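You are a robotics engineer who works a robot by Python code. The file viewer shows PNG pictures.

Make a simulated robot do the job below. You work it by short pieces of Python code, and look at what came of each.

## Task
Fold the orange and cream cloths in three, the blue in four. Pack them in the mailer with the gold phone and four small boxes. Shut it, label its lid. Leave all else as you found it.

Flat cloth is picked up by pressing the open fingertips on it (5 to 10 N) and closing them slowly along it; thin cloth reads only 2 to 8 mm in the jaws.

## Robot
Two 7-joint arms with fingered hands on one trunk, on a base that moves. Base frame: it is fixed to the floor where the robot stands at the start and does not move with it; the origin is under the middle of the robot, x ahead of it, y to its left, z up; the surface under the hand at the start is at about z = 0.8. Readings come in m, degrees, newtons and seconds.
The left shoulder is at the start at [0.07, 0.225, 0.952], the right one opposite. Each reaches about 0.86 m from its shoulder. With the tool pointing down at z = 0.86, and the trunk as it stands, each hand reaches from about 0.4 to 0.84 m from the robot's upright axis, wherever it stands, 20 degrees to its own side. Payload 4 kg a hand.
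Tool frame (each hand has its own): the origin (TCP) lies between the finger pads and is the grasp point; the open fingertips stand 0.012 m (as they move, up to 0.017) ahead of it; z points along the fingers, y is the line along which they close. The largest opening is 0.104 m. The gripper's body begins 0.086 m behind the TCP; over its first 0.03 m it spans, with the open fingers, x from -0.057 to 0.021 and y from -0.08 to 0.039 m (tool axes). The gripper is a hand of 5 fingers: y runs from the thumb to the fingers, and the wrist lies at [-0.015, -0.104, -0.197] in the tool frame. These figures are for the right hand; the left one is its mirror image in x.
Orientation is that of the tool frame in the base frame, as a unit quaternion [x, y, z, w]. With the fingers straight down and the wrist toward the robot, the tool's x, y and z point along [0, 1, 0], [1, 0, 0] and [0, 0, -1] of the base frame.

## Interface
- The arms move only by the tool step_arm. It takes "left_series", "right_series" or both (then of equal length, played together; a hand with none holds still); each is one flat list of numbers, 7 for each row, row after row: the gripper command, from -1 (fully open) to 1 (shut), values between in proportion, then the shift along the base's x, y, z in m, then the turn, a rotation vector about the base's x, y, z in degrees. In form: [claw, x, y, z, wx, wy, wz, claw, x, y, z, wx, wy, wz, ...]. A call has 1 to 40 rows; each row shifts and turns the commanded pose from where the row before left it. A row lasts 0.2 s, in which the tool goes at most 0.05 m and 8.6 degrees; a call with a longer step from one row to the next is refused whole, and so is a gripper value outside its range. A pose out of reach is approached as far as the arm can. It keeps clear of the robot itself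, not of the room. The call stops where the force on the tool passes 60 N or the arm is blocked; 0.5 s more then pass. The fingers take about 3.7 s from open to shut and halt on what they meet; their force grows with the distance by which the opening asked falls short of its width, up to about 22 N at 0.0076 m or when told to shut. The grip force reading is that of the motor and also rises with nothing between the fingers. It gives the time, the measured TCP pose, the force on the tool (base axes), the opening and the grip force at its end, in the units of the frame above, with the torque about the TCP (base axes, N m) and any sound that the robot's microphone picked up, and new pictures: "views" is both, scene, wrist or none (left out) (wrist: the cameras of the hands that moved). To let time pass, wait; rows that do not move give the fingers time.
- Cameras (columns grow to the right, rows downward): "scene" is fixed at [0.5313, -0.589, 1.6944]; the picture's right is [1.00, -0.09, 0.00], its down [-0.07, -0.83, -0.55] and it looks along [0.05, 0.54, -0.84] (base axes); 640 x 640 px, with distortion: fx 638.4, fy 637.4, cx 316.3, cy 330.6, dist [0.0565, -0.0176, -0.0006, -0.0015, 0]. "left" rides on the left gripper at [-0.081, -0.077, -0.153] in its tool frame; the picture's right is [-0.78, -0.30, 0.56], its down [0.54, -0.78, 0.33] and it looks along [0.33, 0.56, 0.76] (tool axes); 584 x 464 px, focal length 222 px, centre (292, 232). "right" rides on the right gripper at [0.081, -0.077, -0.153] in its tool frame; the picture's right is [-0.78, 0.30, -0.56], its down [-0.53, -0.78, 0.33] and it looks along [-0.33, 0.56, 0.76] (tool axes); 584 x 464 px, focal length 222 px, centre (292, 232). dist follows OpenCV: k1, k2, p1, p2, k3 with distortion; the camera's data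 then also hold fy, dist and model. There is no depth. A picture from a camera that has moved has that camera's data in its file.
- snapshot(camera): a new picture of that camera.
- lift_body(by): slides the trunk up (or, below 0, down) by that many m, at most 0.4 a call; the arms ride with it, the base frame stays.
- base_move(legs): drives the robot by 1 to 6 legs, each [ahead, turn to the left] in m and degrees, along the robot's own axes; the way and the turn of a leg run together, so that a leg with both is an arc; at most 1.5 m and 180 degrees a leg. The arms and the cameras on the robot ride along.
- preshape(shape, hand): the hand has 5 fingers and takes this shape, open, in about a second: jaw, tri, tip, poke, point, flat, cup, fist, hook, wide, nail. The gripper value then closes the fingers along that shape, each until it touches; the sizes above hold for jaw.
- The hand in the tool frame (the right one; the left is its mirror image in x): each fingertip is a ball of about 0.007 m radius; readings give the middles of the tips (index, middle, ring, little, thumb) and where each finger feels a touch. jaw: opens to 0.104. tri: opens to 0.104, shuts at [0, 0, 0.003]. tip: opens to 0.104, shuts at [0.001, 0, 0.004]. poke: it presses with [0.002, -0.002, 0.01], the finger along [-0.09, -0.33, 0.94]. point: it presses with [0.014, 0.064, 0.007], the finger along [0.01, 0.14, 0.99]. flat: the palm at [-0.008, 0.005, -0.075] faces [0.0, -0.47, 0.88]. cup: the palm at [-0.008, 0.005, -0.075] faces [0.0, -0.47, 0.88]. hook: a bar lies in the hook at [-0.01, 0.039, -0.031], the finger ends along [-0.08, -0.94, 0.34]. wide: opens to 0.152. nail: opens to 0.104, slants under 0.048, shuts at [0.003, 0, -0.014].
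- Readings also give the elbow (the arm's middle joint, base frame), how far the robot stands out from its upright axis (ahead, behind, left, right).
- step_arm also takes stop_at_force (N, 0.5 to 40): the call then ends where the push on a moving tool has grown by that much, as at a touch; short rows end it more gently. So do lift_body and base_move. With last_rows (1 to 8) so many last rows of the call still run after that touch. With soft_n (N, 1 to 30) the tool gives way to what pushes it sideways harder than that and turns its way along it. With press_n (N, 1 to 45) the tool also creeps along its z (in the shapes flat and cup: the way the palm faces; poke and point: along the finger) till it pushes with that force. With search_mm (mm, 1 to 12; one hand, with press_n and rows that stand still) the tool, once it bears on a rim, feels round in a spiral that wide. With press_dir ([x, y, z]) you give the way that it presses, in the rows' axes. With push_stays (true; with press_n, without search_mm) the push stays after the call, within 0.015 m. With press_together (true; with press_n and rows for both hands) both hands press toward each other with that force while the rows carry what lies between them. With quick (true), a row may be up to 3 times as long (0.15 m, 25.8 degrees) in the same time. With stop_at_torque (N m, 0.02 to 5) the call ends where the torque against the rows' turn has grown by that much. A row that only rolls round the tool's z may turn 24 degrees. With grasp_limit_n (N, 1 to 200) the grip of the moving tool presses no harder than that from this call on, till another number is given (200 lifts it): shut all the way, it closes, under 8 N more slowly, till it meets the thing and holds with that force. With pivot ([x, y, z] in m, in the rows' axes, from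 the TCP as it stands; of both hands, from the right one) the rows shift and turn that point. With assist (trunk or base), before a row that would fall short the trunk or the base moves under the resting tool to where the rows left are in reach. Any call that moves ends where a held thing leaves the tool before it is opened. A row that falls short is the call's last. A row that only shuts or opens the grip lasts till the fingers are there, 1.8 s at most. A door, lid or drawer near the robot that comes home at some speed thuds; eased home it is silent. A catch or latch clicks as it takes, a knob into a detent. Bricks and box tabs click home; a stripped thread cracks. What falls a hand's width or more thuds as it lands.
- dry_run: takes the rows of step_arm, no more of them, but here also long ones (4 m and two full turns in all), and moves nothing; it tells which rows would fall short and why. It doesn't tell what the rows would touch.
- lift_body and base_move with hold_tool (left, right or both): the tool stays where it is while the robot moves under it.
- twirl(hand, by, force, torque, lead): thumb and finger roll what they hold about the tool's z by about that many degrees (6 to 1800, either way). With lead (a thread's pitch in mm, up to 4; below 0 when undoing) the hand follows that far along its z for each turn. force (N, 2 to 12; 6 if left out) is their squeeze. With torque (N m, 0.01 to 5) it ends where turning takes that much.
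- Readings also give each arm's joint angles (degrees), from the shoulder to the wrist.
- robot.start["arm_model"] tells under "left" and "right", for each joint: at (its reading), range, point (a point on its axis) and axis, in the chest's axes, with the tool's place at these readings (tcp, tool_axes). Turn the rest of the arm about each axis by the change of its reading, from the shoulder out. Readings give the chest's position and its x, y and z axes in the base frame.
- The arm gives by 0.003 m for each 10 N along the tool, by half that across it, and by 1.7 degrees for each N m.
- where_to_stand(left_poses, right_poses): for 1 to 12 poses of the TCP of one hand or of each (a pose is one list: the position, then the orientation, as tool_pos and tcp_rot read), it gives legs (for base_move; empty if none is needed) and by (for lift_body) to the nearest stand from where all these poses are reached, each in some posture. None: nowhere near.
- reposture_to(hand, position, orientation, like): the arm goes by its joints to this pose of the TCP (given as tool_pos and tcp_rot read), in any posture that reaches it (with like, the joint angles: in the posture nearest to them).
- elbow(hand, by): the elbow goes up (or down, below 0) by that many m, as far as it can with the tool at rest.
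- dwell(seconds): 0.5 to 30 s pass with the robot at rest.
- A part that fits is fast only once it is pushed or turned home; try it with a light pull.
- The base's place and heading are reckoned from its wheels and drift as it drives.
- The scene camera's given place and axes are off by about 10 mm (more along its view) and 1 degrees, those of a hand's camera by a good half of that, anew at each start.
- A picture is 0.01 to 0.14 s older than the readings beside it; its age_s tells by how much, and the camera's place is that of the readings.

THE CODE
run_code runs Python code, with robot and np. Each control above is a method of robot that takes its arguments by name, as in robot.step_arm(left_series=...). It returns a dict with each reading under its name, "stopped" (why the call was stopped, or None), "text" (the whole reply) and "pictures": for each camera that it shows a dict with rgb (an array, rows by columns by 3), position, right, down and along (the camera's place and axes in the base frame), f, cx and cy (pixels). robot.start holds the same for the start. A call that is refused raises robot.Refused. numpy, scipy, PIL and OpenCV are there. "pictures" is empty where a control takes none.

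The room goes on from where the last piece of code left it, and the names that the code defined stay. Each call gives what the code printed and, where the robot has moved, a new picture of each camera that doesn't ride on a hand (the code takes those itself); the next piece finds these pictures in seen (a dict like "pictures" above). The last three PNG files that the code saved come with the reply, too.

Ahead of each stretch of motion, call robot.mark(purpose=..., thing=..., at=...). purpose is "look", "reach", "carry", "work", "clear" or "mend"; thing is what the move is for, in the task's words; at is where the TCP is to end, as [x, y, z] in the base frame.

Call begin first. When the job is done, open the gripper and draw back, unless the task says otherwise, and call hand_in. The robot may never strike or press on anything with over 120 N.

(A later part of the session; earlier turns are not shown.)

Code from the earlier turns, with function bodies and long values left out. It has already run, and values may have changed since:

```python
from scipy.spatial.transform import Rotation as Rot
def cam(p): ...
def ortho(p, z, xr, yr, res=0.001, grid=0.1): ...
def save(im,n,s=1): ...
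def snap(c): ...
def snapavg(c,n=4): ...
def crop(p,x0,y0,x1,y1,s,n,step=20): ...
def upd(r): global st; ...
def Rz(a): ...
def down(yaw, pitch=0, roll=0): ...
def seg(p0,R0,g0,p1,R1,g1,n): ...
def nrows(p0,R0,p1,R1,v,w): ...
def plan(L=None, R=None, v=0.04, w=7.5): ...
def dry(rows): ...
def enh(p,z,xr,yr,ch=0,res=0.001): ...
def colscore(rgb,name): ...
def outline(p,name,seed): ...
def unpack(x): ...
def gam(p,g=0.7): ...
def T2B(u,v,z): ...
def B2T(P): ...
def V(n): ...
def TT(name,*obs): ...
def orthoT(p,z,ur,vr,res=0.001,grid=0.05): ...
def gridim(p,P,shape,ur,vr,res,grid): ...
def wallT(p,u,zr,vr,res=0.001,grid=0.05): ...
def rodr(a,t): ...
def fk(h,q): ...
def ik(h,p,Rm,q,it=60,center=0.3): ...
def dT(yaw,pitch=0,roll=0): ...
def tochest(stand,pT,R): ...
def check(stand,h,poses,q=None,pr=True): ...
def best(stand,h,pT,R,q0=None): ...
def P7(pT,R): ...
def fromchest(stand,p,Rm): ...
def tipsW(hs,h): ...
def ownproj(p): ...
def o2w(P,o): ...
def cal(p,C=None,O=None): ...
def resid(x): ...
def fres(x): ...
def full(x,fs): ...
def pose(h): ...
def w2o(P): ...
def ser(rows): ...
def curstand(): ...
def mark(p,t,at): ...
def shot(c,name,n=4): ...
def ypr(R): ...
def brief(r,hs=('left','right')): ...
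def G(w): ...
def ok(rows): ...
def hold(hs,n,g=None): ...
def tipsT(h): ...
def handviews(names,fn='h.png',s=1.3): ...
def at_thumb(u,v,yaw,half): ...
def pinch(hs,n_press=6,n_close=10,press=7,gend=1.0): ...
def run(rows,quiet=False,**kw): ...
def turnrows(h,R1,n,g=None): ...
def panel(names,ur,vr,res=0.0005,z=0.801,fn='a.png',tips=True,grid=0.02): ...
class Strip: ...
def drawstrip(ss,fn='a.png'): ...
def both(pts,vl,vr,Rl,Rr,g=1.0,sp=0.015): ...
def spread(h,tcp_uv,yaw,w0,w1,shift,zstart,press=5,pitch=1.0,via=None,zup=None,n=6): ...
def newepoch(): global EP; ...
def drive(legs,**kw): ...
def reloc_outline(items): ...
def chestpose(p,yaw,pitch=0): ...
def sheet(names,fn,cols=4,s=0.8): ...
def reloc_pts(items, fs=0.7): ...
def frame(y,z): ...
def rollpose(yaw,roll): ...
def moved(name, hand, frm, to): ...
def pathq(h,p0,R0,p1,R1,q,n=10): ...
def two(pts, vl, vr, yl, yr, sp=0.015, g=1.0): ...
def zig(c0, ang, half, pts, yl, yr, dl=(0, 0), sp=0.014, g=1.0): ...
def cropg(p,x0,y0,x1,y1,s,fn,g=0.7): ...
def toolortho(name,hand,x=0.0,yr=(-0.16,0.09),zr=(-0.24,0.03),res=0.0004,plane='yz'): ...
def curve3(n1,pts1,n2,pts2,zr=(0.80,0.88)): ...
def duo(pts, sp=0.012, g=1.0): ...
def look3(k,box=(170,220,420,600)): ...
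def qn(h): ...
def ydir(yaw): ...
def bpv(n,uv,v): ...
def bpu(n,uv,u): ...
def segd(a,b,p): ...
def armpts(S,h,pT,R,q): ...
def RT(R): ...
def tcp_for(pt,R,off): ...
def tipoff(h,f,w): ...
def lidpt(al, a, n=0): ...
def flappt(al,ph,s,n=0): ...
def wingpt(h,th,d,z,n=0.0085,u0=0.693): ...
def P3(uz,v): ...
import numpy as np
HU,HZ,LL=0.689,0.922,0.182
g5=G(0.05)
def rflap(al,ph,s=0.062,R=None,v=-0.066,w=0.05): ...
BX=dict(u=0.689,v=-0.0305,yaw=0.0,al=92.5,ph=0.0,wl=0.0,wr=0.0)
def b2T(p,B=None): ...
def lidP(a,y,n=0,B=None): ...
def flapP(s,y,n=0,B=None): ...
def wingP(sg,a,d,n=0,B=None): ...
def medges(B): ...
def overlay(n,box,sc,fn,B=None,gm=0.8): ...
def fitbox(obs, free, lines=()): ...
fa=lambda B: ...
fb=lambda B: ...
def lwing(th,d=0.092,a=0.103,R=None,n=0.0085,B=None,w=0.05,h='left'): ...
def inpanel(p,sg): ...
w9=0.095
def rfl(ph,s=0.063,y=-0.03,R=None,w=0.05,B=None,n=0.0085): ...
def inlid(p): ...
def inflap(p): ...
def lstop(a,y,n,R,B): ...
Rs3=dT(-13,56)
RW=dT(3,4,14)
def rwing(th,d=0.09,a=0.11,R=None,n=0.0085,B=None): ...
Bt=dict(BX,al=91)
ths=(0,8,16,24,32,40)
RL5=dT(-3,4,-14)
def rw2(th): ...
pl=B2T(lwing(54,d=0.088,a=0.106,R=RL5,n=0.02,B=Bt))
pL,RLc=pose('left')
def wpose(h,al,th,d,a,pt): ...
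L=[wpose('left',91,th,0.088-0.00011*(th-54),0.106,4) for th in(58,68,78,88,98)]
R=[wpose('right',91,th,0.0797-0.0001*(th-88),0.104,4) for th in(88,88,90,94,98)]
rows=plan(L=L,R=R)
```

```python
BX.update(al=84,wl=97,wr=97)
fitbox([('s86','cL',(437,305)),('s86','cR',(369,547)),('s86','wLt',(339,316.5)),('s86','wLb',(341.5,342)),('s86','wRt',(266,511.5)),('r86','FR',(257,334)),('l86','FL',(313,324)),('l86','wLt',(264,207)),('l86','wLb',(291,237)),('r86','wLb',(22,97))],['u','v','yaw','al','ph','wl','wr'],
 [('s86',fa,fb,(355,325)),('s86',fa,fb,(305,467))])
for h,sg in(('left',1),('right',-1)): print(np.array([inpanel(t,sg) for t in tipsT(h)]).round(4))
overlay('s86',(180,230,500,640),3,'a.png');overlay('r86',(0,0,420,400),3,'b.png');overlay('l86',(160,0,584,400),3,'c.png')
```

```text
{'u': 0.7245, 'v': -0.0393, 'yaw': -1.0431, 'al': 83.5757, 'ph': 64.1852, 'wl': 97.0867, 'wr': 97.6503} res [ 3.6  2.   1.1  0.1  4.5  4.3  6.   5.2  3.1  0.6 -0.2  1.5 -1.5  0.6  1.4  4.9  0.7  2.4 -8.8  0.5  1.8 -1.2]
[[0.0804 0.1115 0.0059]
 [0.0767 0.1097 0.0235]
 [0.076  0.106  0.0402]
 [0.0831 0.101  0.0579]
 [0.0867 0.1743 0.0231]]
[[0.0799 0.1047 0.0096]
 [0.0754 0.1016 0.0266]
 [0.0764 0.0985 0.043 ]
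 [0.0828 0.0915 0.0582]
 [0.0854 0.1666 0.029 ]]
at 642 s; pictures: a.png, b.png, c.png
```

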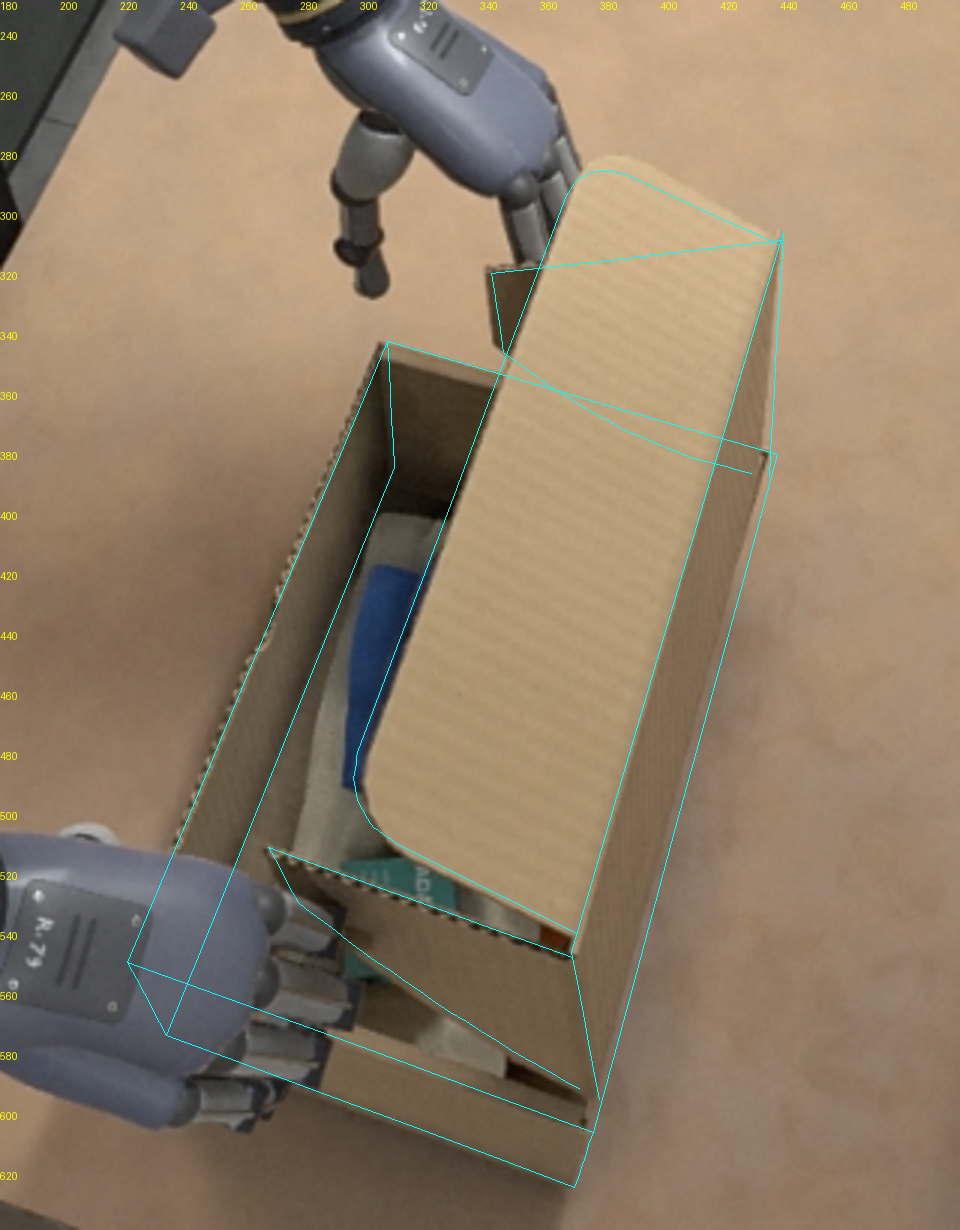

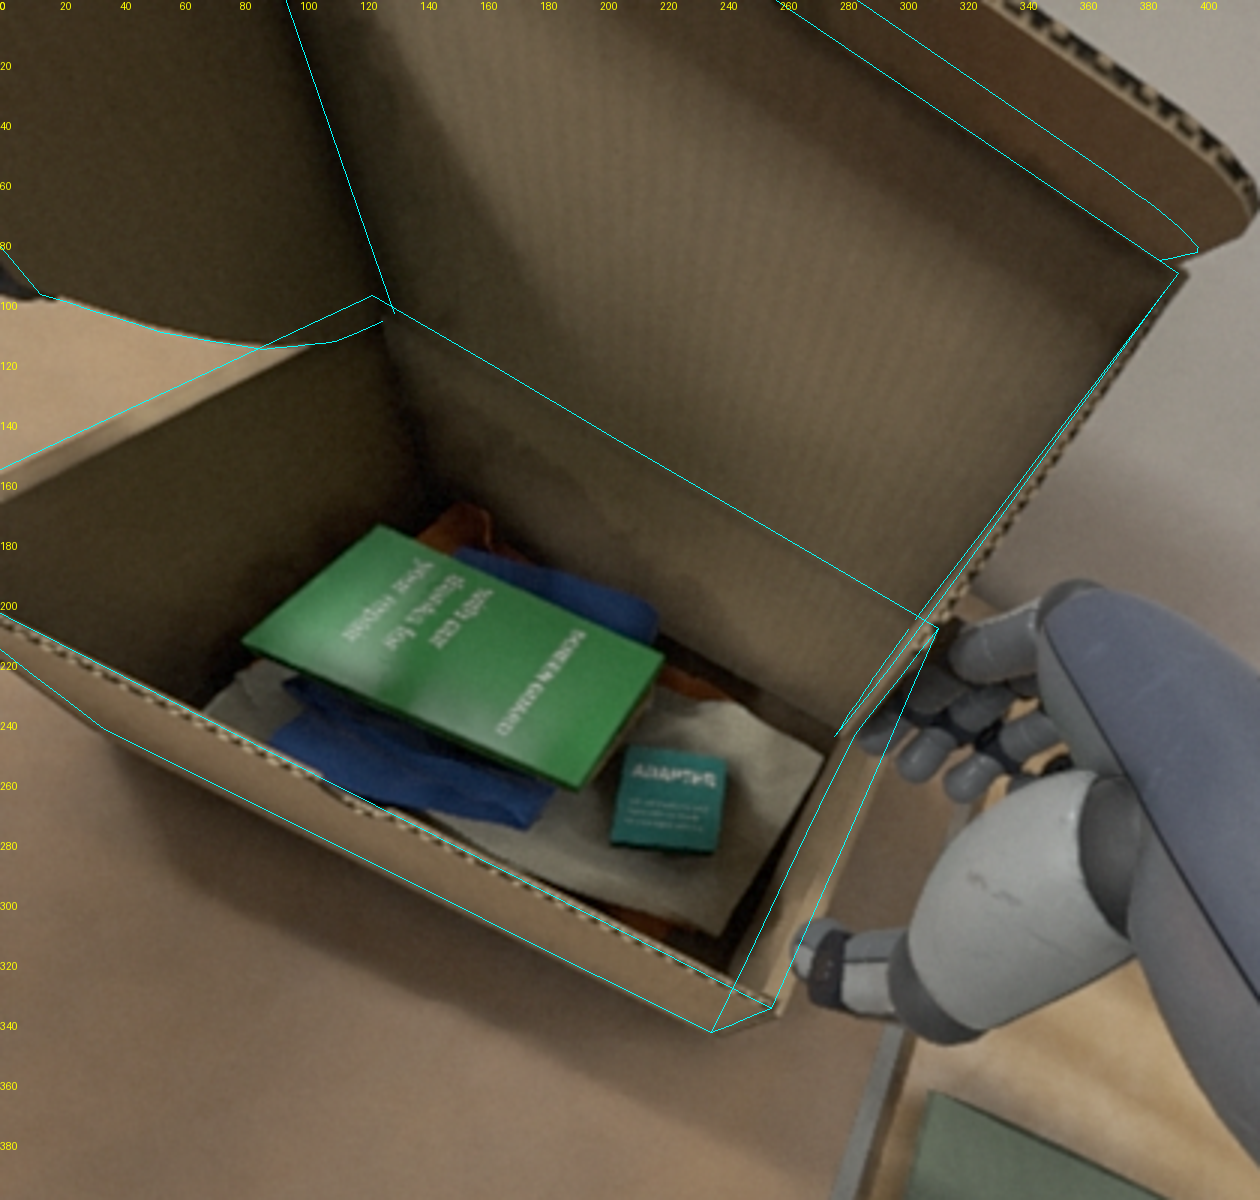

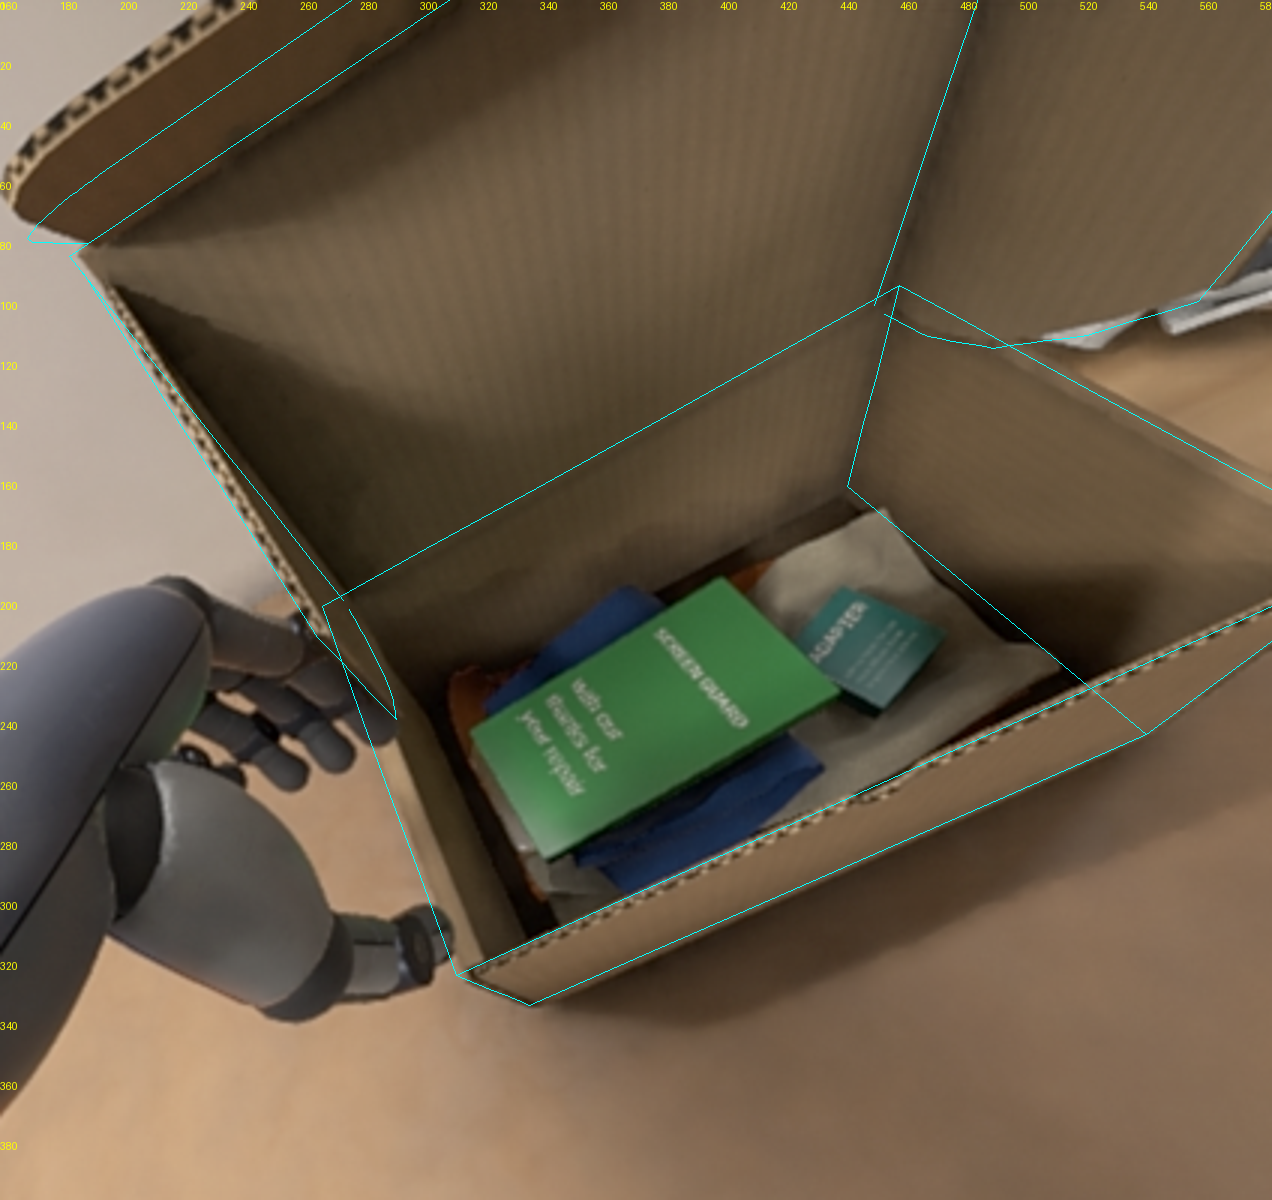

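```python
BX.update(u=0.7225,v=-0.040,yaw=-0.7,al=83.7,ph=58)
def hspheres(h,w):
    sx=1 if h=='right' else -1;hh=w/2+0.007;S=[]
    def chain(nm,pts,rs):
        for i in range(len(pts)-1):
            for t in np.linspace(0,1,4)[:-1]: S.append((nm+str(i),np.array(pts[i])*(1-t)+np.array(pts[i+1])*t,rs[i]*(1-t)+rs[i+1]*t))
        S.append((nm+'e',np.array(pts[-1]),rs[-1]))
    pip=0.038+0.026*w/0.104
    for nm,x,z,xm in(('i',0.006,0.004,0.012),('m',-0.011,0.004,-0.009),('r',-0.028,0.0,-0.028),('l',-0.043,-0.016,-0.046)):
        dip=hh+(pip-hh)*0.55
        chain(nm,[(x,hh,z),(x+(xm-x)*.2,dip,z-0.016),(x+(xm-x)*.5,pip,z-0.04),(xm,0.027,-0.08+min(z,0)*0.5),(xm*0.8,-0.03,-0.125)],[0.007,0.008,0.0095,0.011,0.02])
    chain('t',[(0,-hh-0.001,0.003),(0.001,-0.03-0.03*w/0.104,-0.022),(0.002,-0.047-0.008*w/0.104,-0.05),(0.002,-0.045,-0.082)],[0.007,0.0095,0.013,0.021])
    S+=[('heel',np.array([-0.012,-0.062,-0.13]),0.032),('wrist',np.array([-0.015,-0.104,-0.197]),0.045),('cam',np.array([0.081,-0.077,-0.153]),0.03)]
    return [(n,p*[sx,1,1],r) for n,p,r in S]
def panelpts(B):
    out={}
    g=lambda a,b,s=0.003:np.arange(a,b+1e-9,s)
    o=lidP(0,0,0,B);out['lid']=o+np.array([(a,y) for a in g(0,LL) for y in g(-0.137,0.137)])@np.array([lidP(1,0,0,B)-o,lidP(0,1,0,B)-o])
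    o=flapP(0,0,0,B);out['flap']=o+np.array([(a,y) for a in g(0,0.081) for y in g(-0.131,0.131)])@np.array([flapP(1,0,0,B)-o,flapP(0,1,0,B)-o])
    for sg,nm in((1,'wl'),(-1,'wr')):
        o=wingP(sg,0,0,0,B);out[nm]=o+np.array([(a,d) for d in g(0,0.114) for a in g(np.interp(d,[0.008,0.035,0.065,0.093,0.114],[0.001,0.009,0.026,0.052,0.078]),0.177-0.36*d)])@np.array([wingP(sg,1,0,0,B)-o,wingP(sg,0,1,0,B)-o])
    W=[(x,y,z) for z in g(0.86,0.9235) for x in g(-0.184,0) for y in(-0.147,-0.141,0.141,0.147)]+[(-0.184,y,z) for z in g(0.83,0.9235) for y in g(-0.147,0.147)]
    o=b2T([0,0,0],B);out['box']=o+np.array(W)@np.array([b2T(e,B)-o for e in np.eye(3)])
    return out
from scipy.spatial import cKDTree
def clear(h,pT,R,w,B,top=3):
    M=RT(R);S=hspheres(h,w);P=np.array([pT+M.apply(s[1]) for s in S]);r=np.array([s[2] for s in S]);res=[]
    for k,pp in panelpts(B).items():
        d=cKDTree(pp).query(P)[0]-r-0.0015;i=d.argmin();res.append((d[i],k,S[i][0]))
    return ' '.join('%s/%s %.0f'%(k,n,d*1000) for d,k,n in sorted(res)[:top])
def lidrot(R,al,B=None):  # carry a rotation given for the upright lid along with the lid
    B=BX if B is None else B
    return Rot.from_rotvec(T2B(*(b2T([0,1,0],B)-b2T([0,0,0],B)))*np.radians(al-90))*R
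wA=0.088
def hookpose(h,al,th,d,n=0.0085,a=0.12,w=wA,yw=20,rl=40):
    sg=1 if h=='left' else -1;R=lidrot(dT(BX['yaw']-sg*yw,0,-sg*rl),al);B=dict(BX,al=al,wl=th,wr=th)
    return tcp_for(wingP(sg,a,d,n,B),R,tipoff(h,'t',w)),R,w,B
PATH={}
for h in('left','right'):
    sg=1 if h=='left' else -1;P=[]
    R=dT(-sg*4,2,-sg*18);B=dict(BX,al=86,wl=84,wr=84);P.append((tcp_for(wingP(sg,0.094,0.103,0.0085,B),R,tipoff(h,'i',0.056)),R,0.056,B))
    R=dT(-sg*7,2,-sg*24);B=dict(BX,al=88,wl=62,wr=62);P.append((tcp_for(wingP(sg,0.105,0.098,0.010,B),R,tipoff(h,'i',0.065)),R,0.065,B))
    R=dT(-sg*14,1,-sg*33);B=dict(BX,al=89,wl=50,wr=50);P.append((tcp_for(lidP(0.115,sg*0.238,-0.105,B),R,tipoff(h,'t',0.078)),R,0.078,B))
    P.append(hookpose(h,89,49,0.085,0.02))
    for th in(56,68,80,90,97): P.append(hookpose(h,89,th,0.082-0.00012*(th-56)))
    for al in(80,65,45): P.append(hookpose(h,al,97,0.087))
    PATH[h]=P
    for p,R,w,B in P: print(h,p.round(3),B['al'],B['wl'],clear(h,p,R,w,B))
    check(curstand(),h,[(p,R) for p,R,w,B in P],qn(h))
```

```text
left [0.582 0.127 1.009] 86 84 wl/i0 0 flap/i3 65 box/m0 76
left [0.601 0.164 1.024] 88 62 wl/i0 2 lid/i2 84 flap/i2 89
left [0.664 0.19  1.038] 89 50 wl/t0 24 lid/i0 69 flap/i1 91
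left [0.721 0.152 1.044] 89 49 wl/t0 12 lid/i0 46 flap/i1 73
left [0.709 0.134 1.044] 89 56 wl/t0 0 lid/i0 26 flap/i2 55
left [0.7   0.119 1.044] 89 68 wl/t0 0 lid/i0 15 flap/i2 39
left [0.695 0.103 1.044] 89 80 wl/t0 0 lid/i0 10 flap/i2 25
left [0.694 0.09  1.044] 89 90 wl/t0 0 lid/i0 9 flap/i2 14
left [0.694 0.08  1.044] 89 97 wl/t0 0 lid/i2 7 flap/i2 9
left [0.665 0.08  1.036] 80 97 lid/i2 -3 wl/i2 -2 flap/i2 0
left [0.638 0.08  1.017] 65 97 lid/i2 -3 wl/i2 -2 flap/i2 0
left [0.611 0.08  0.982] 45 97 lid/i2 -3 wl/i2 -2 flap/i2 0
left [0.582 0.127 1.009] m 28 j4 q [ 86.  51. -81. 116.  62. -65.  73.] elb [0.33 0.48 1.15] wr [0.48 0.21 1.19] wr_c [0.44 0.2  0.02]
left [0.601 0.164 1.024] m 34 j4 q [ 84.  57. -77. 110.  73. -56.  59.] elb [0.3  0.5  1.15] wr [0.5  0.27 1.19] wr_c [0.47 0.26 0.03]
left [0.664 0.19  1.038] m 58 j4 q [ 82.  52. -73.  86.  98. -54.  28.] elb [0.32 0.48 1.14] wr [0.59 0.33 1.19] wr_c [0.55 0.32 0.03]
left [0.721 0.152 1.044] m 54 j6 q [ 81.  36. -67.  61. 109. -61.   9.] elb [0.38 0.42 1.13] wr [0.67 0.32 1.18] wr_c [0.63 0.31 0.02]
left [0.709 0.134 1.044] m 56 j6 q [ 79.  37. -66.  67. 106. -59.  14.] elb [0.38 0.42 1.12] wr [0.66 0.3  1.18] wr_c [0.62 0.29 0.02]
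left [0.7   0.119 1.044] m 57 j6 q [ 79.  37. -66.  70. 104. -58.  17.] elb [0.38 0.42 1.12] wr [0.65 0.29 1.18] wr_c [0.61 0.28 0.02]
left [0.695 0.103 1.044] m 58 j6 q [ 79.  37. -66.  72. 102. -57.  20.] elb [0.38 0.42 1.12] wr [0.64 0.27 1.18] wr_c [0.61 0.26 0.02]
left [0.694 0.09  1.044] m 59 j2 q [ 79.  36. -66.  73. 101. -56.  22.] elb [0.38 0.41 1.12] wr [0.64 0.26 1.18] wr_c [0.61 0.25 0.02]
left [0.694 0.08  1.044] m 58 j2 q [ 79.  35. -67.  73. 100. -56.  23.] elb [0.38 0.41 1.12] wr [0.64 0.25 1.18] wr_c [0.61 0.24 0.02]
left [0.665 0.08  1.036] m 56 j4 q [ 75.  42. -67.  88.  92. -46.  28.] elb [0.36 0.44 1.11] wr [0.59 0.25 1.17] wr_c [0.56 0.24 0.  ]
left [0.638 0.08  1.017] m 41 j4 q [ 68.  49. -68. 103.  74. -31.  34.] elb [0.32 0.47 1.09] wr [0.53 0.25 1.12] wr_c [ 0.5   0.24 -0.04]
left [0.611 0.08  0.982] m 32 j4 q [ 48.  52. -59. 112.  36. -16.  46.] elb [0.28 0.48 1.03] wr [0.48 0.25 1.05] wr_c [ 0.44  0.24 -0.12]
right [ 0.578 -0.204  1.009] 86 84 wr/i0 0 flap/i3 64 box/m0 76
right [ 0.596 -0.242  1.024] 88 62 wr/i0 2 lid/i2 82 flap/i2 88
right [ 0.659 -0.267  1.038] 89 50 wr/t0 24 lid/i0 66 flap/i1 88
right [ 0.717 -0.232  1.044] 89 49 wr/t0 12 lid/i0 45 flap/i1 72
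right [ 0.705 -0.214  1.044] 89 56 wr/t0 0 lid/i0 26 flap/i2 54
right [ 0.696 -0.199  1.044] 89 68 wr/t0 0 lid/i0 15 flap/i2 38
right [ 0.692 -0.183  1.044] 89 80 wr/t0 0 lid/i0 10 flap/i2 25
right [ 0.69  -0.169  1.044] 89 90 wr/t0 0 lid/i0 9 flap/i2 14
right [ 0.691 -0.16   1.044] 89 97 wr/t0 0 lid/i2 7 flap/i2 9
right [ 0.663 -0.158  1.036] 80 97 lid/i2 -3 wr/i2 -2 flap/i2 -0
right [ 0.635 -0.158  1.017] 65 97 lid/i2 -3 wr/i2 -2 flap/i2 -0
right [ 0.608 -0.157  0.982] 45 97 lid/i2 -3 wr/i2 -2 flap/i2 -0
right [ 0.578 -0.204  1.009] m 30 j4 q [ 87.  65. -82. 114.  72. -57.  56.] elb [ 0.25 -0.5   1.16] wr [ 0.47 -0.29  1.19] wr_c [ 0.44 -0.29  0.02]
right [ 0.596 -0.242  1.024] m 39 j4 q [ 85.  68. -79. 105.  88. -52.  38.] elb [ 0.24 -0.51  1.16] wr [ 0.5  -0.35  1.19] wr_c [ 0.47 -0.36  0.03]
right [ 0.659 -0.267  1.038] m 54 j5 q [ 82.  58. -72.  78. 110. -58.  10.] elb [ 0.29 -0.48  1.14] wr [ 0.58 -0.41  1.19] wr_c [ 0.56 -0.42  0.03]
right [ 0.717 -0.232  1.044] m 47 j6 q [ 81.  41. -65.  53. 115. -68.  -3.] elb [ 0.36 -0.42  1.13] wr [ 0.66 -0.4   1.18] wr_c [ 0.63 -0.4   0.02]
right [ 0.705 -0.214  1.044] m 49 j6 q [ 79.  43. -63.  60. 112. -66.   2.] elb [ 0.35 -0.43  1.12] wr [ 0.65 -0.38  1.18] wr_c [ 0.62 -0.39  0.02]
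right [ 0.696 -0.199  1.044] m 51 j6 q [ 77.  44. -62.  65. 110. -64.   6.] elb [ 0.34 -0.43  1.12] wr [ 0.64 -0.36  1.18] wr_c [ 0.61 -0.37  0.02]
right [ 0.692 -0.183  1.044] m 52 j6 q [ 77.  43. -62.  68. 108. -63.   9.] elb [ 0.34 -0.43  1.12] wr [ 0.64 -0.35  1.18] wr_c [ 0.61 -0.35  0.02]
right [ 0.69  -0.169  1.044] m 53 j6 q [ 76.  43. -61.  69. 107. -62.  11.] elb [ 0.35 -0.43  1.11] wr [ 0.64 -0.33  1.18] wr_c [ 0.61 -0.34  0.02]
right [ 0.691 -0.16   1.044] m 53 j6 q [ 76.  42. -61.  70. 106. -62.  12.] elb [ 0.35 -0.42  1.11] wr [ 0.64 -0.32  1.18] wr_c [ 0.61 -0.33  0.02]
right [ 0.663 -0.158  1.036] m 59 j4 q [ 70.  50. -59.  85. 102. -52.  13.] elb [ 0.31 -0.46  1.1 ] wr [ 0.59 -0.32  1.17] wr_c [ 0.56 -0.33  0.  ]
right [ 0.635 -0.158  1.017] m 44 j4 q [ 60.  58. -57. 100.  96. -34.   9.] elb [ 0.27 -0.48  1.08] wr [ 0.53 -0.32  1.12] wr_c [ 0.5  -0.33 -0.04]
right [ 0.608 -0.157  0.982] m 35 j4 q [ 42.  63. -53. 109.  97. -10. -12.] elb [ 0.22 -0.5   1.05] wr [ 0.47 -0.32  1.05] wr_c [ 0.44 -0.33 -0.12]
at 642 s; pictures: none, as the robot has not moved
```

```python
from scipy.optimize import brentq
def hook2(h,al,th,a=0.114,w=wA,yw=19,rl=47,fr=0.75,gap=0.0,d=None,n=0.0085):
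    sg=1 if h=='left' else -1;R=lidrot(dT(BX['yaw']-sg*yw,0,-sg*rl),90+(al-90)*fr);B=dict(BX,al=al,wl=th,wr=th)
    f=lambda d:tcp_for(wingP(sg,a,d,n,B),R,tipoff(h,'t',w))
    if d is None:
        o=lidP(0,0,0,B);nn=lidP(0,0,1,B)-o
        d=brentq(lambda d:(f(d)+RT(R).apply(tipoff(h,'i',w))-o)@nn-0.0085-gap,0.02,0.13)
    return f(d),R,w,B,d
for kw in[dict(),dict(a=0.11,rl=44,fr=0.8)]:
  print(kw)
  for h in('left','right'):
    P=[hook2(h,al,97,**kw) for al in(89,75,60,46)]
    for p,R,w,B,d in P: print(h,p.round(3),B['al'],round(d,4),clear(h,p,R,w,B,5))
    check(curstand(),h,[(p,R) for p,R,w,B,d in P],qn(h))
```

```text
{}
left [0.685 0.08  1.037] 89 0.0869 lid/i0 0 wl/t0 0 flap/i2 12 box/l0 89 wr/i0 225
left [0.659 0.081 1.021] 75 0.087 lid/i0 0 wl/t0 0 flap/i2 17 box/t0 78 wr/i0 225
left [0.637 0.081 0.998] 60 0.0866 lid/i0 0 wl/t0 0 flap/i3 22 box/t0 46 wr/i0 225
left [0.623 0.081 0.973] 46 0.0859 lid/i0 0 wl/t0 0 box/t0 13 flap/i3 27 wr/i0 225
left [0.685 0.08  1.037] m 57 j5 q [ 76.  37. -68.  75. 107. -51.  23.] elb [0.37 0.42 1.11] wr [0.64 0.26 1.16] wr_c [ 0.6   0.25 -0.01]
left [0.659 0.081 1.021] m 55 j4 q [ 71.  44. -67.  89.  99. -40.  23.] elb [0.35 0.45 1.09] wr [0.59 0.26 1.13] wr_c [ 0.55  0.25 -0.03]
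left [0.637 0.081 0.998] m 46 j4 q [ 64.  49. -67.  98.  90. -27.  22.] elb [0.32 0.47 1.07] wr [0.55 0.26 1.09] wr_c [ 0.51  0.25 -0.07]
left [0.623 0.081 0.973] m 41 j4 q [ 57.  51. -67. 103.  81. -16.  19.] elb [0.3  0.48 1.05] wr [0.52 0.26 1.05] wr_c [ 0.48  0.25 -0.12]
right [ 0.682 -0.159  1.037] 89 0.0869 lid/i0 0 wr/t0 0 flap/i2 11 box/l0 89 wl/i0 225
right [ 0.656 -0.159  1.021] 75 0.087 lid/i0 0 wr/t0 0 flap/i2 17 box/t0 78 wl/i0 225
right [ 0.634 -0.159  0.998] 60 0.0866 lid/i0 0 wr/t0 0 flap/i3 22 box/t0 46 wl/i0 225
right [ 0.621 -0.159  0.973] 46 0.0859 lid/i0 0 wr/t0 0 box/t0 13 flap/i3 26 wl/i0 225
right [ 0.682 -0.159  1.037] m 46 j5 q [ 77.  45. -68.  71. 118. -56.  10.] elb [ 0.34 -0.44  1.12] wr [ 0.63 -0.34  1.16] wr_c [ 0.6  -0.35 -0.01]
right [ 0.656 -0.159  1.021] m 51 j5 q [ 68.  52. -62.  85. 113. -45.   7.] elb [ 0.3  -0.46  1.09] wr [ 0.58 -0.34  1.13] wr_c [ 0.55 -0.35 -0.03]
right [ 0.634 -0.159  0.998] m 49 j4 q [ 57.  57. -57.  95. 110. -34.  -1.] elb [ 0.27 -0.48  1.07] wr [ 0.54 -0.34  1.09] wr_c [ 0.51 -0.35 -0.07]
right [ 0.621 -0.159  0.973] m 45 j4 q [ 43.  57. -48.  99. 111. -26. -15.] elb [ 0.24 -0.48  1.04] wr [ 0.51 -0.34  1.05] wr_c [ 0.48 -0.35 -0.12]
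{'a': 0.11, 'rl': 44, 'fr': 0.8}
left [0.685 0.08  1.033] 89 0.0869 wl/t0 0 lid/i0 0 flap/i2 11 box/r0 86 wr/i0 224
left [0.659 0.081 1.018] 75 0.0869 wl/t0 0 lid/i0 0 flap/i3 15 box/t0 74 wr/i0 224
left [0.638 0.081 0.996] 60 0.0867 wl/t0 0 lid/i0 0 flap/i3 18 box/t0 43 wr/i0 224
left [0.625 0.081 0.971] 46 0.0863 lid/i0 0 wl/t0 0 box/t0 10 flap/i3 22 wr/i0 224
left [0.685 0.08  1.033] m 60 j5 q [ 78.  37. -69.  76. 104. -51.  24.] elb [0.38 0.42 1.11] wr [0.63 0.25 1.16] wr_c [ 0.6   0.25 -0.  ]
left [0.659 0.081 1.018] m 54 j4 q [ 72.  44. -69.  90.  95. -39.  26.] elb [0.35 0.45 1.1 ] wr [0.58 0.26 1.14] wr_c [ 0.55  0.25 -0.03]
left [0.638 0.081 0.996] m 44 j4 q [ 66.  49. -70. 100.  82. -26.  28.] elb [0.32 0.47 1.08] wr [0.54 0.26 1.1 ] wr_c [ 0.51  0.25 -0.07]
left [0.625 0.081 0.971] m 39 j4 q [ 57.  52. -68. 105.  64. -15.  32.] elb [0.3  0.48 1.05] wr [0.51 0.26 1.05] wr_c [ 0.47  0.25 -0.12]
right [ 0.682 -0.159  1.033] 89 0.0869 wr/t0 0 lid/i0 0 flap/i2 10 box/r0 86 wl/i0 224
right [ 0.657 -0.159  1.018] 75 0.0869 wr/t0 0 lid/i0 0 flap/i3 14 box/t0 74 wl/i0 224
right [ 0.635 -0.159  0.996] 60 0.0867 wr/t0 0 lid/i0 0 flap/i3 17 box/t0 43 wl/i0 224
right [ 0.622 -0.159  0.971] 46 0.0863 wr/t0 0 lid/i0 0 box/t0 10 flap/i3 21 wl/i0 224
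right [ 0.682 -0.159  1.033] m 49 j5 q [ 78.  46. -70.  72. 115. -55.  11.] elb [ 0.34 -0.44  1.12] wr [ 0.63 -0.33  1.16] wr_c [ 0.6  -0.34 -0.  ]
right [ 0.657 -0.159  1.018] m 54 j5 q [ 70.  53. -65.  87. 110. -43.   9.] elb [ 0.3  -0.47  1.1 ] wr [ 0.58 -0.33  1.14] wr_c [ 0.55 -0.34 -0.03]
right [ 0.635 -0.159  0.996] m 47 j4 q [ 60.  58. -61.  97. 107. -30.   1.] elb [ 0.26 -0.49  1.08] wr [ 0.53 -0.33  1.1 ] wr_c [ 0.5  -0.34 -0.07]
right [ 0.622 -0.159  0.971] m 42 j4 q [ 46.  60. -53. 102. 108. -20. -14.] elb [ 0.24 -0.49  1.05] wr [ 0.5  -0.33  1.05] wr_c [ 0.47 -0.34 -0.12]
at 642 s; pictures: none, as the robot has not moved
```

```python
W={}
for h in('left','right'):
    sg=1 if h=='left' else -1;P=PATH[h][:2]
    R=dT(-sg*14,1,-sg*37);B=dict(BX,al=89,wl=50,wr=50);P=P+[(tcp_for(lidP(0.112,sg*0.238,-0.102,B),R,tipoff(h,'t',0.078)),R,0.078,B)]
    P.append(hook2(h,89,48,d=0.085,n=0.02)[:4])
    W[h]=[(T2B(*p),R,G(w),0.03) for p,R,w,B in P]
rows=plan(L=W['left'],R=W['right']);print(len(rows['left']))
if ok(rows):
    mark('mend','mailer wings',W['left'][-1][0])
    run(rows)
    shot('scene','s87');shot('left','l87');shot('right','r87')
    Bp=dict(BX,wr=50,wl=55,al=88)
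    overlay('s87',(180,200,520,640),3,'a.png',Bp);overlay('r87',(0,0,420,400),3,'b.png',Bp);overlay('l87',(160,0,584,400),3,'c.png',Bp)
```

```text
10
t 645.1 stopped: None
  left uvz [0.7242 0.1534 1.037 ] ypr [-20.6   0.7 -46.9] F [-1.8 -3.8  0.4] w 0.0885 gf 0.0 J [ 78  36 -64  57 115 -61   6] elb [0.38 0.41 1.12]
  right uvz [ 0.719  -0.234   1.0371] ypr [18.9  0.7 46.3] F [-1.1  0.2 -1.1] w 0.0882 gf 0.1 J [ 82  41 -71  48 126 -67  -6] elb [ 0.36 -0.42  1.14]
  | stops so far: 1
at 645 s; pictures: scene, a.png, b.png, c.png
```

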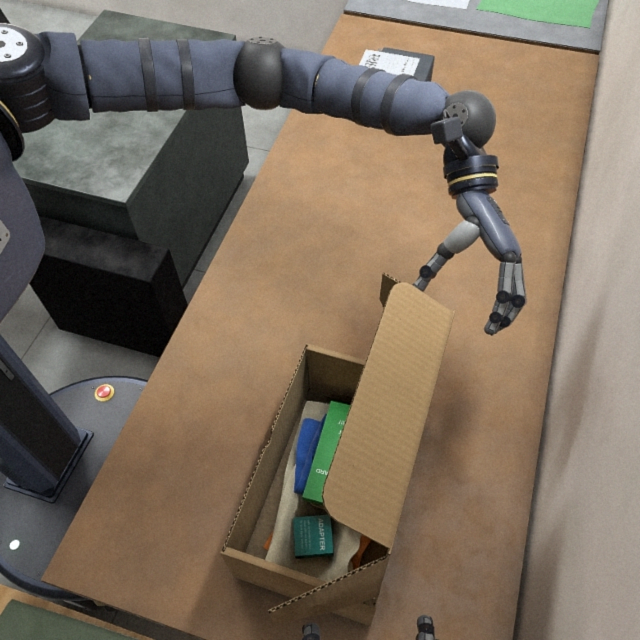

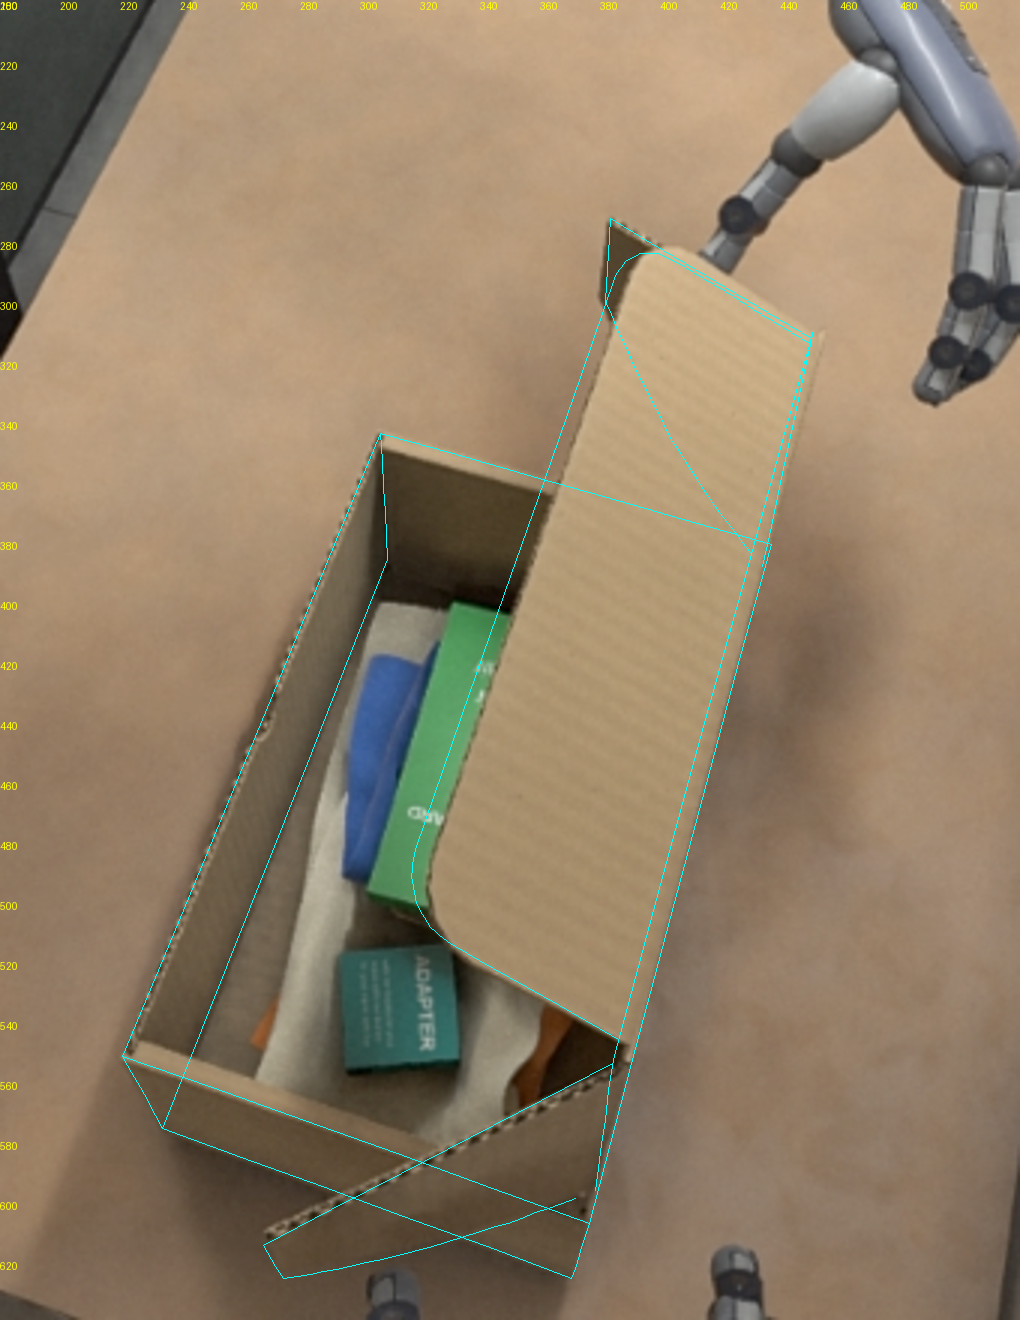

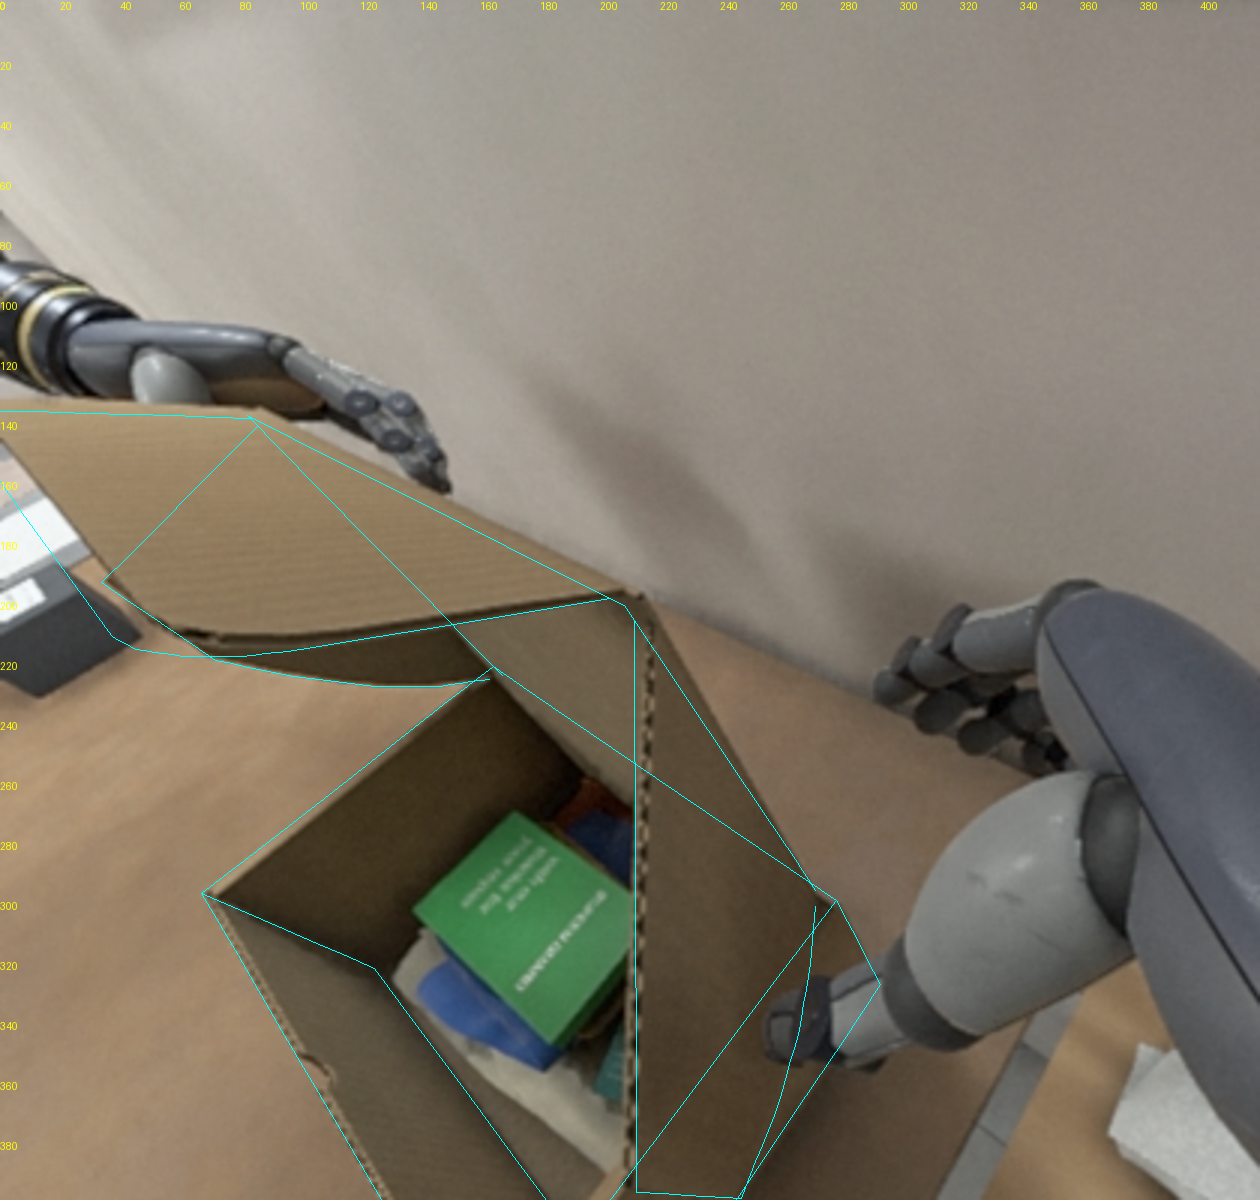

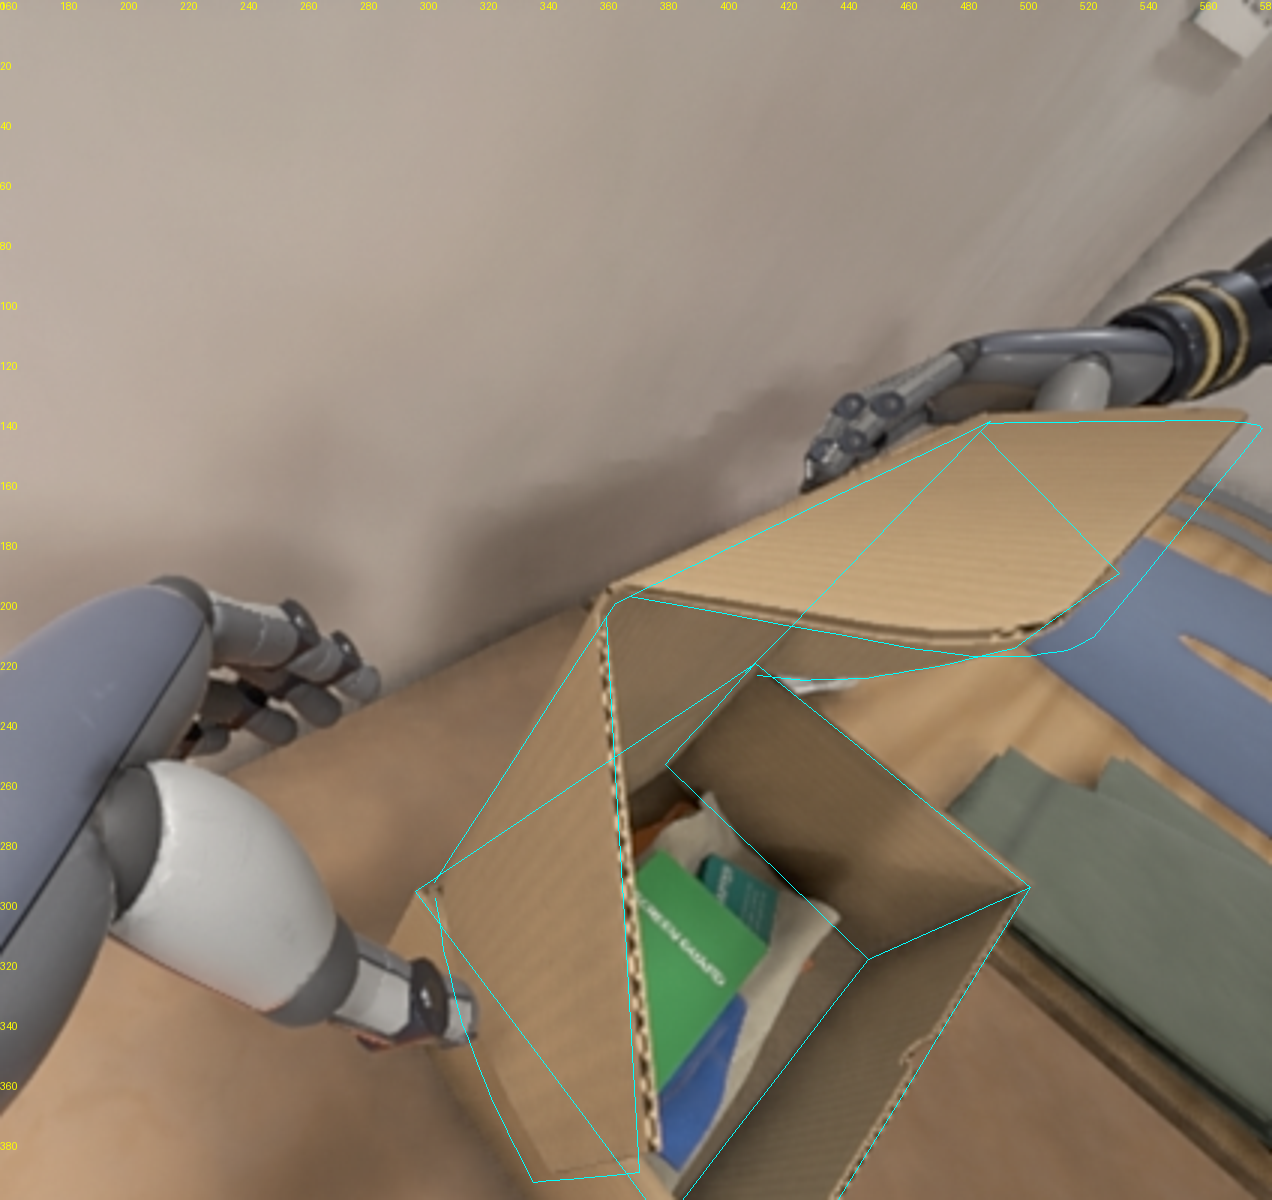

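```python
BX.update(al=89,ph=56,wl=57,wr=53)
W={}
for h in('left','right'):
    P=[hook2(h,89,th,d=0.084-0.00012*(th-55))[:4] for th in(56,67,78,88,96)]
    P+=[hook2(h,al,97)[:4] for al in(87,80,73,66)]
    W[h]=[(T2B(*p),R,G(w),0.02) for p,R,w,B in P]
rows=plan(L=W['left'],R=W['right']);print(len(rows['left']))
if ok(rows):
    mark('work','mailer lid',W['left'][-1][0])
    run(rows)
    shot('scene','s88');shot('left','l88');shot('right','r88')
    Bp=dict(BX,wr=97,wl=97,al=66)
    overlay('s88',(160,200,500,640),3,'a.png',Bp);overlay('r88',(0,60,420,464),3,'b.png',Bp);overlay('l88',(160,60,584,464),3,'c.png',Bp)
```

```text
10
t 647.6 stopped: None
  left uvz [0.6449 0.0818 1.0086] ypr [-35.1  22.4 -38.6] F [-0.3 -2.6  3.3] w 0.0867 gf 0.1 J [ 69  48 -70  95  96 -30  22] elb [0.33 0.47 1.09]
  right uvz [ 0.6424 -0.1594  1.0091] ypr [33.5 22.3 38.8] F [0.8 1.  2.3] w 0.0902 gf 8.8 J [ 69  58 -71  92 118 -34  -1] elb [ 0.28 -0.48  1.1 ]
  | left_touch: [[-0.0064, 0.048, 0.0045], -, -, -, [-0.0053, -0.0494, 0.0081]]
  | right_touch: [[0.007, 0.0457, 0.0062], -, -, -, [0.0042, -0.0446, 0.0093]]
  | stops so far: 1
at 650 s; pictures: scene, a.png, b.png, c.png
```

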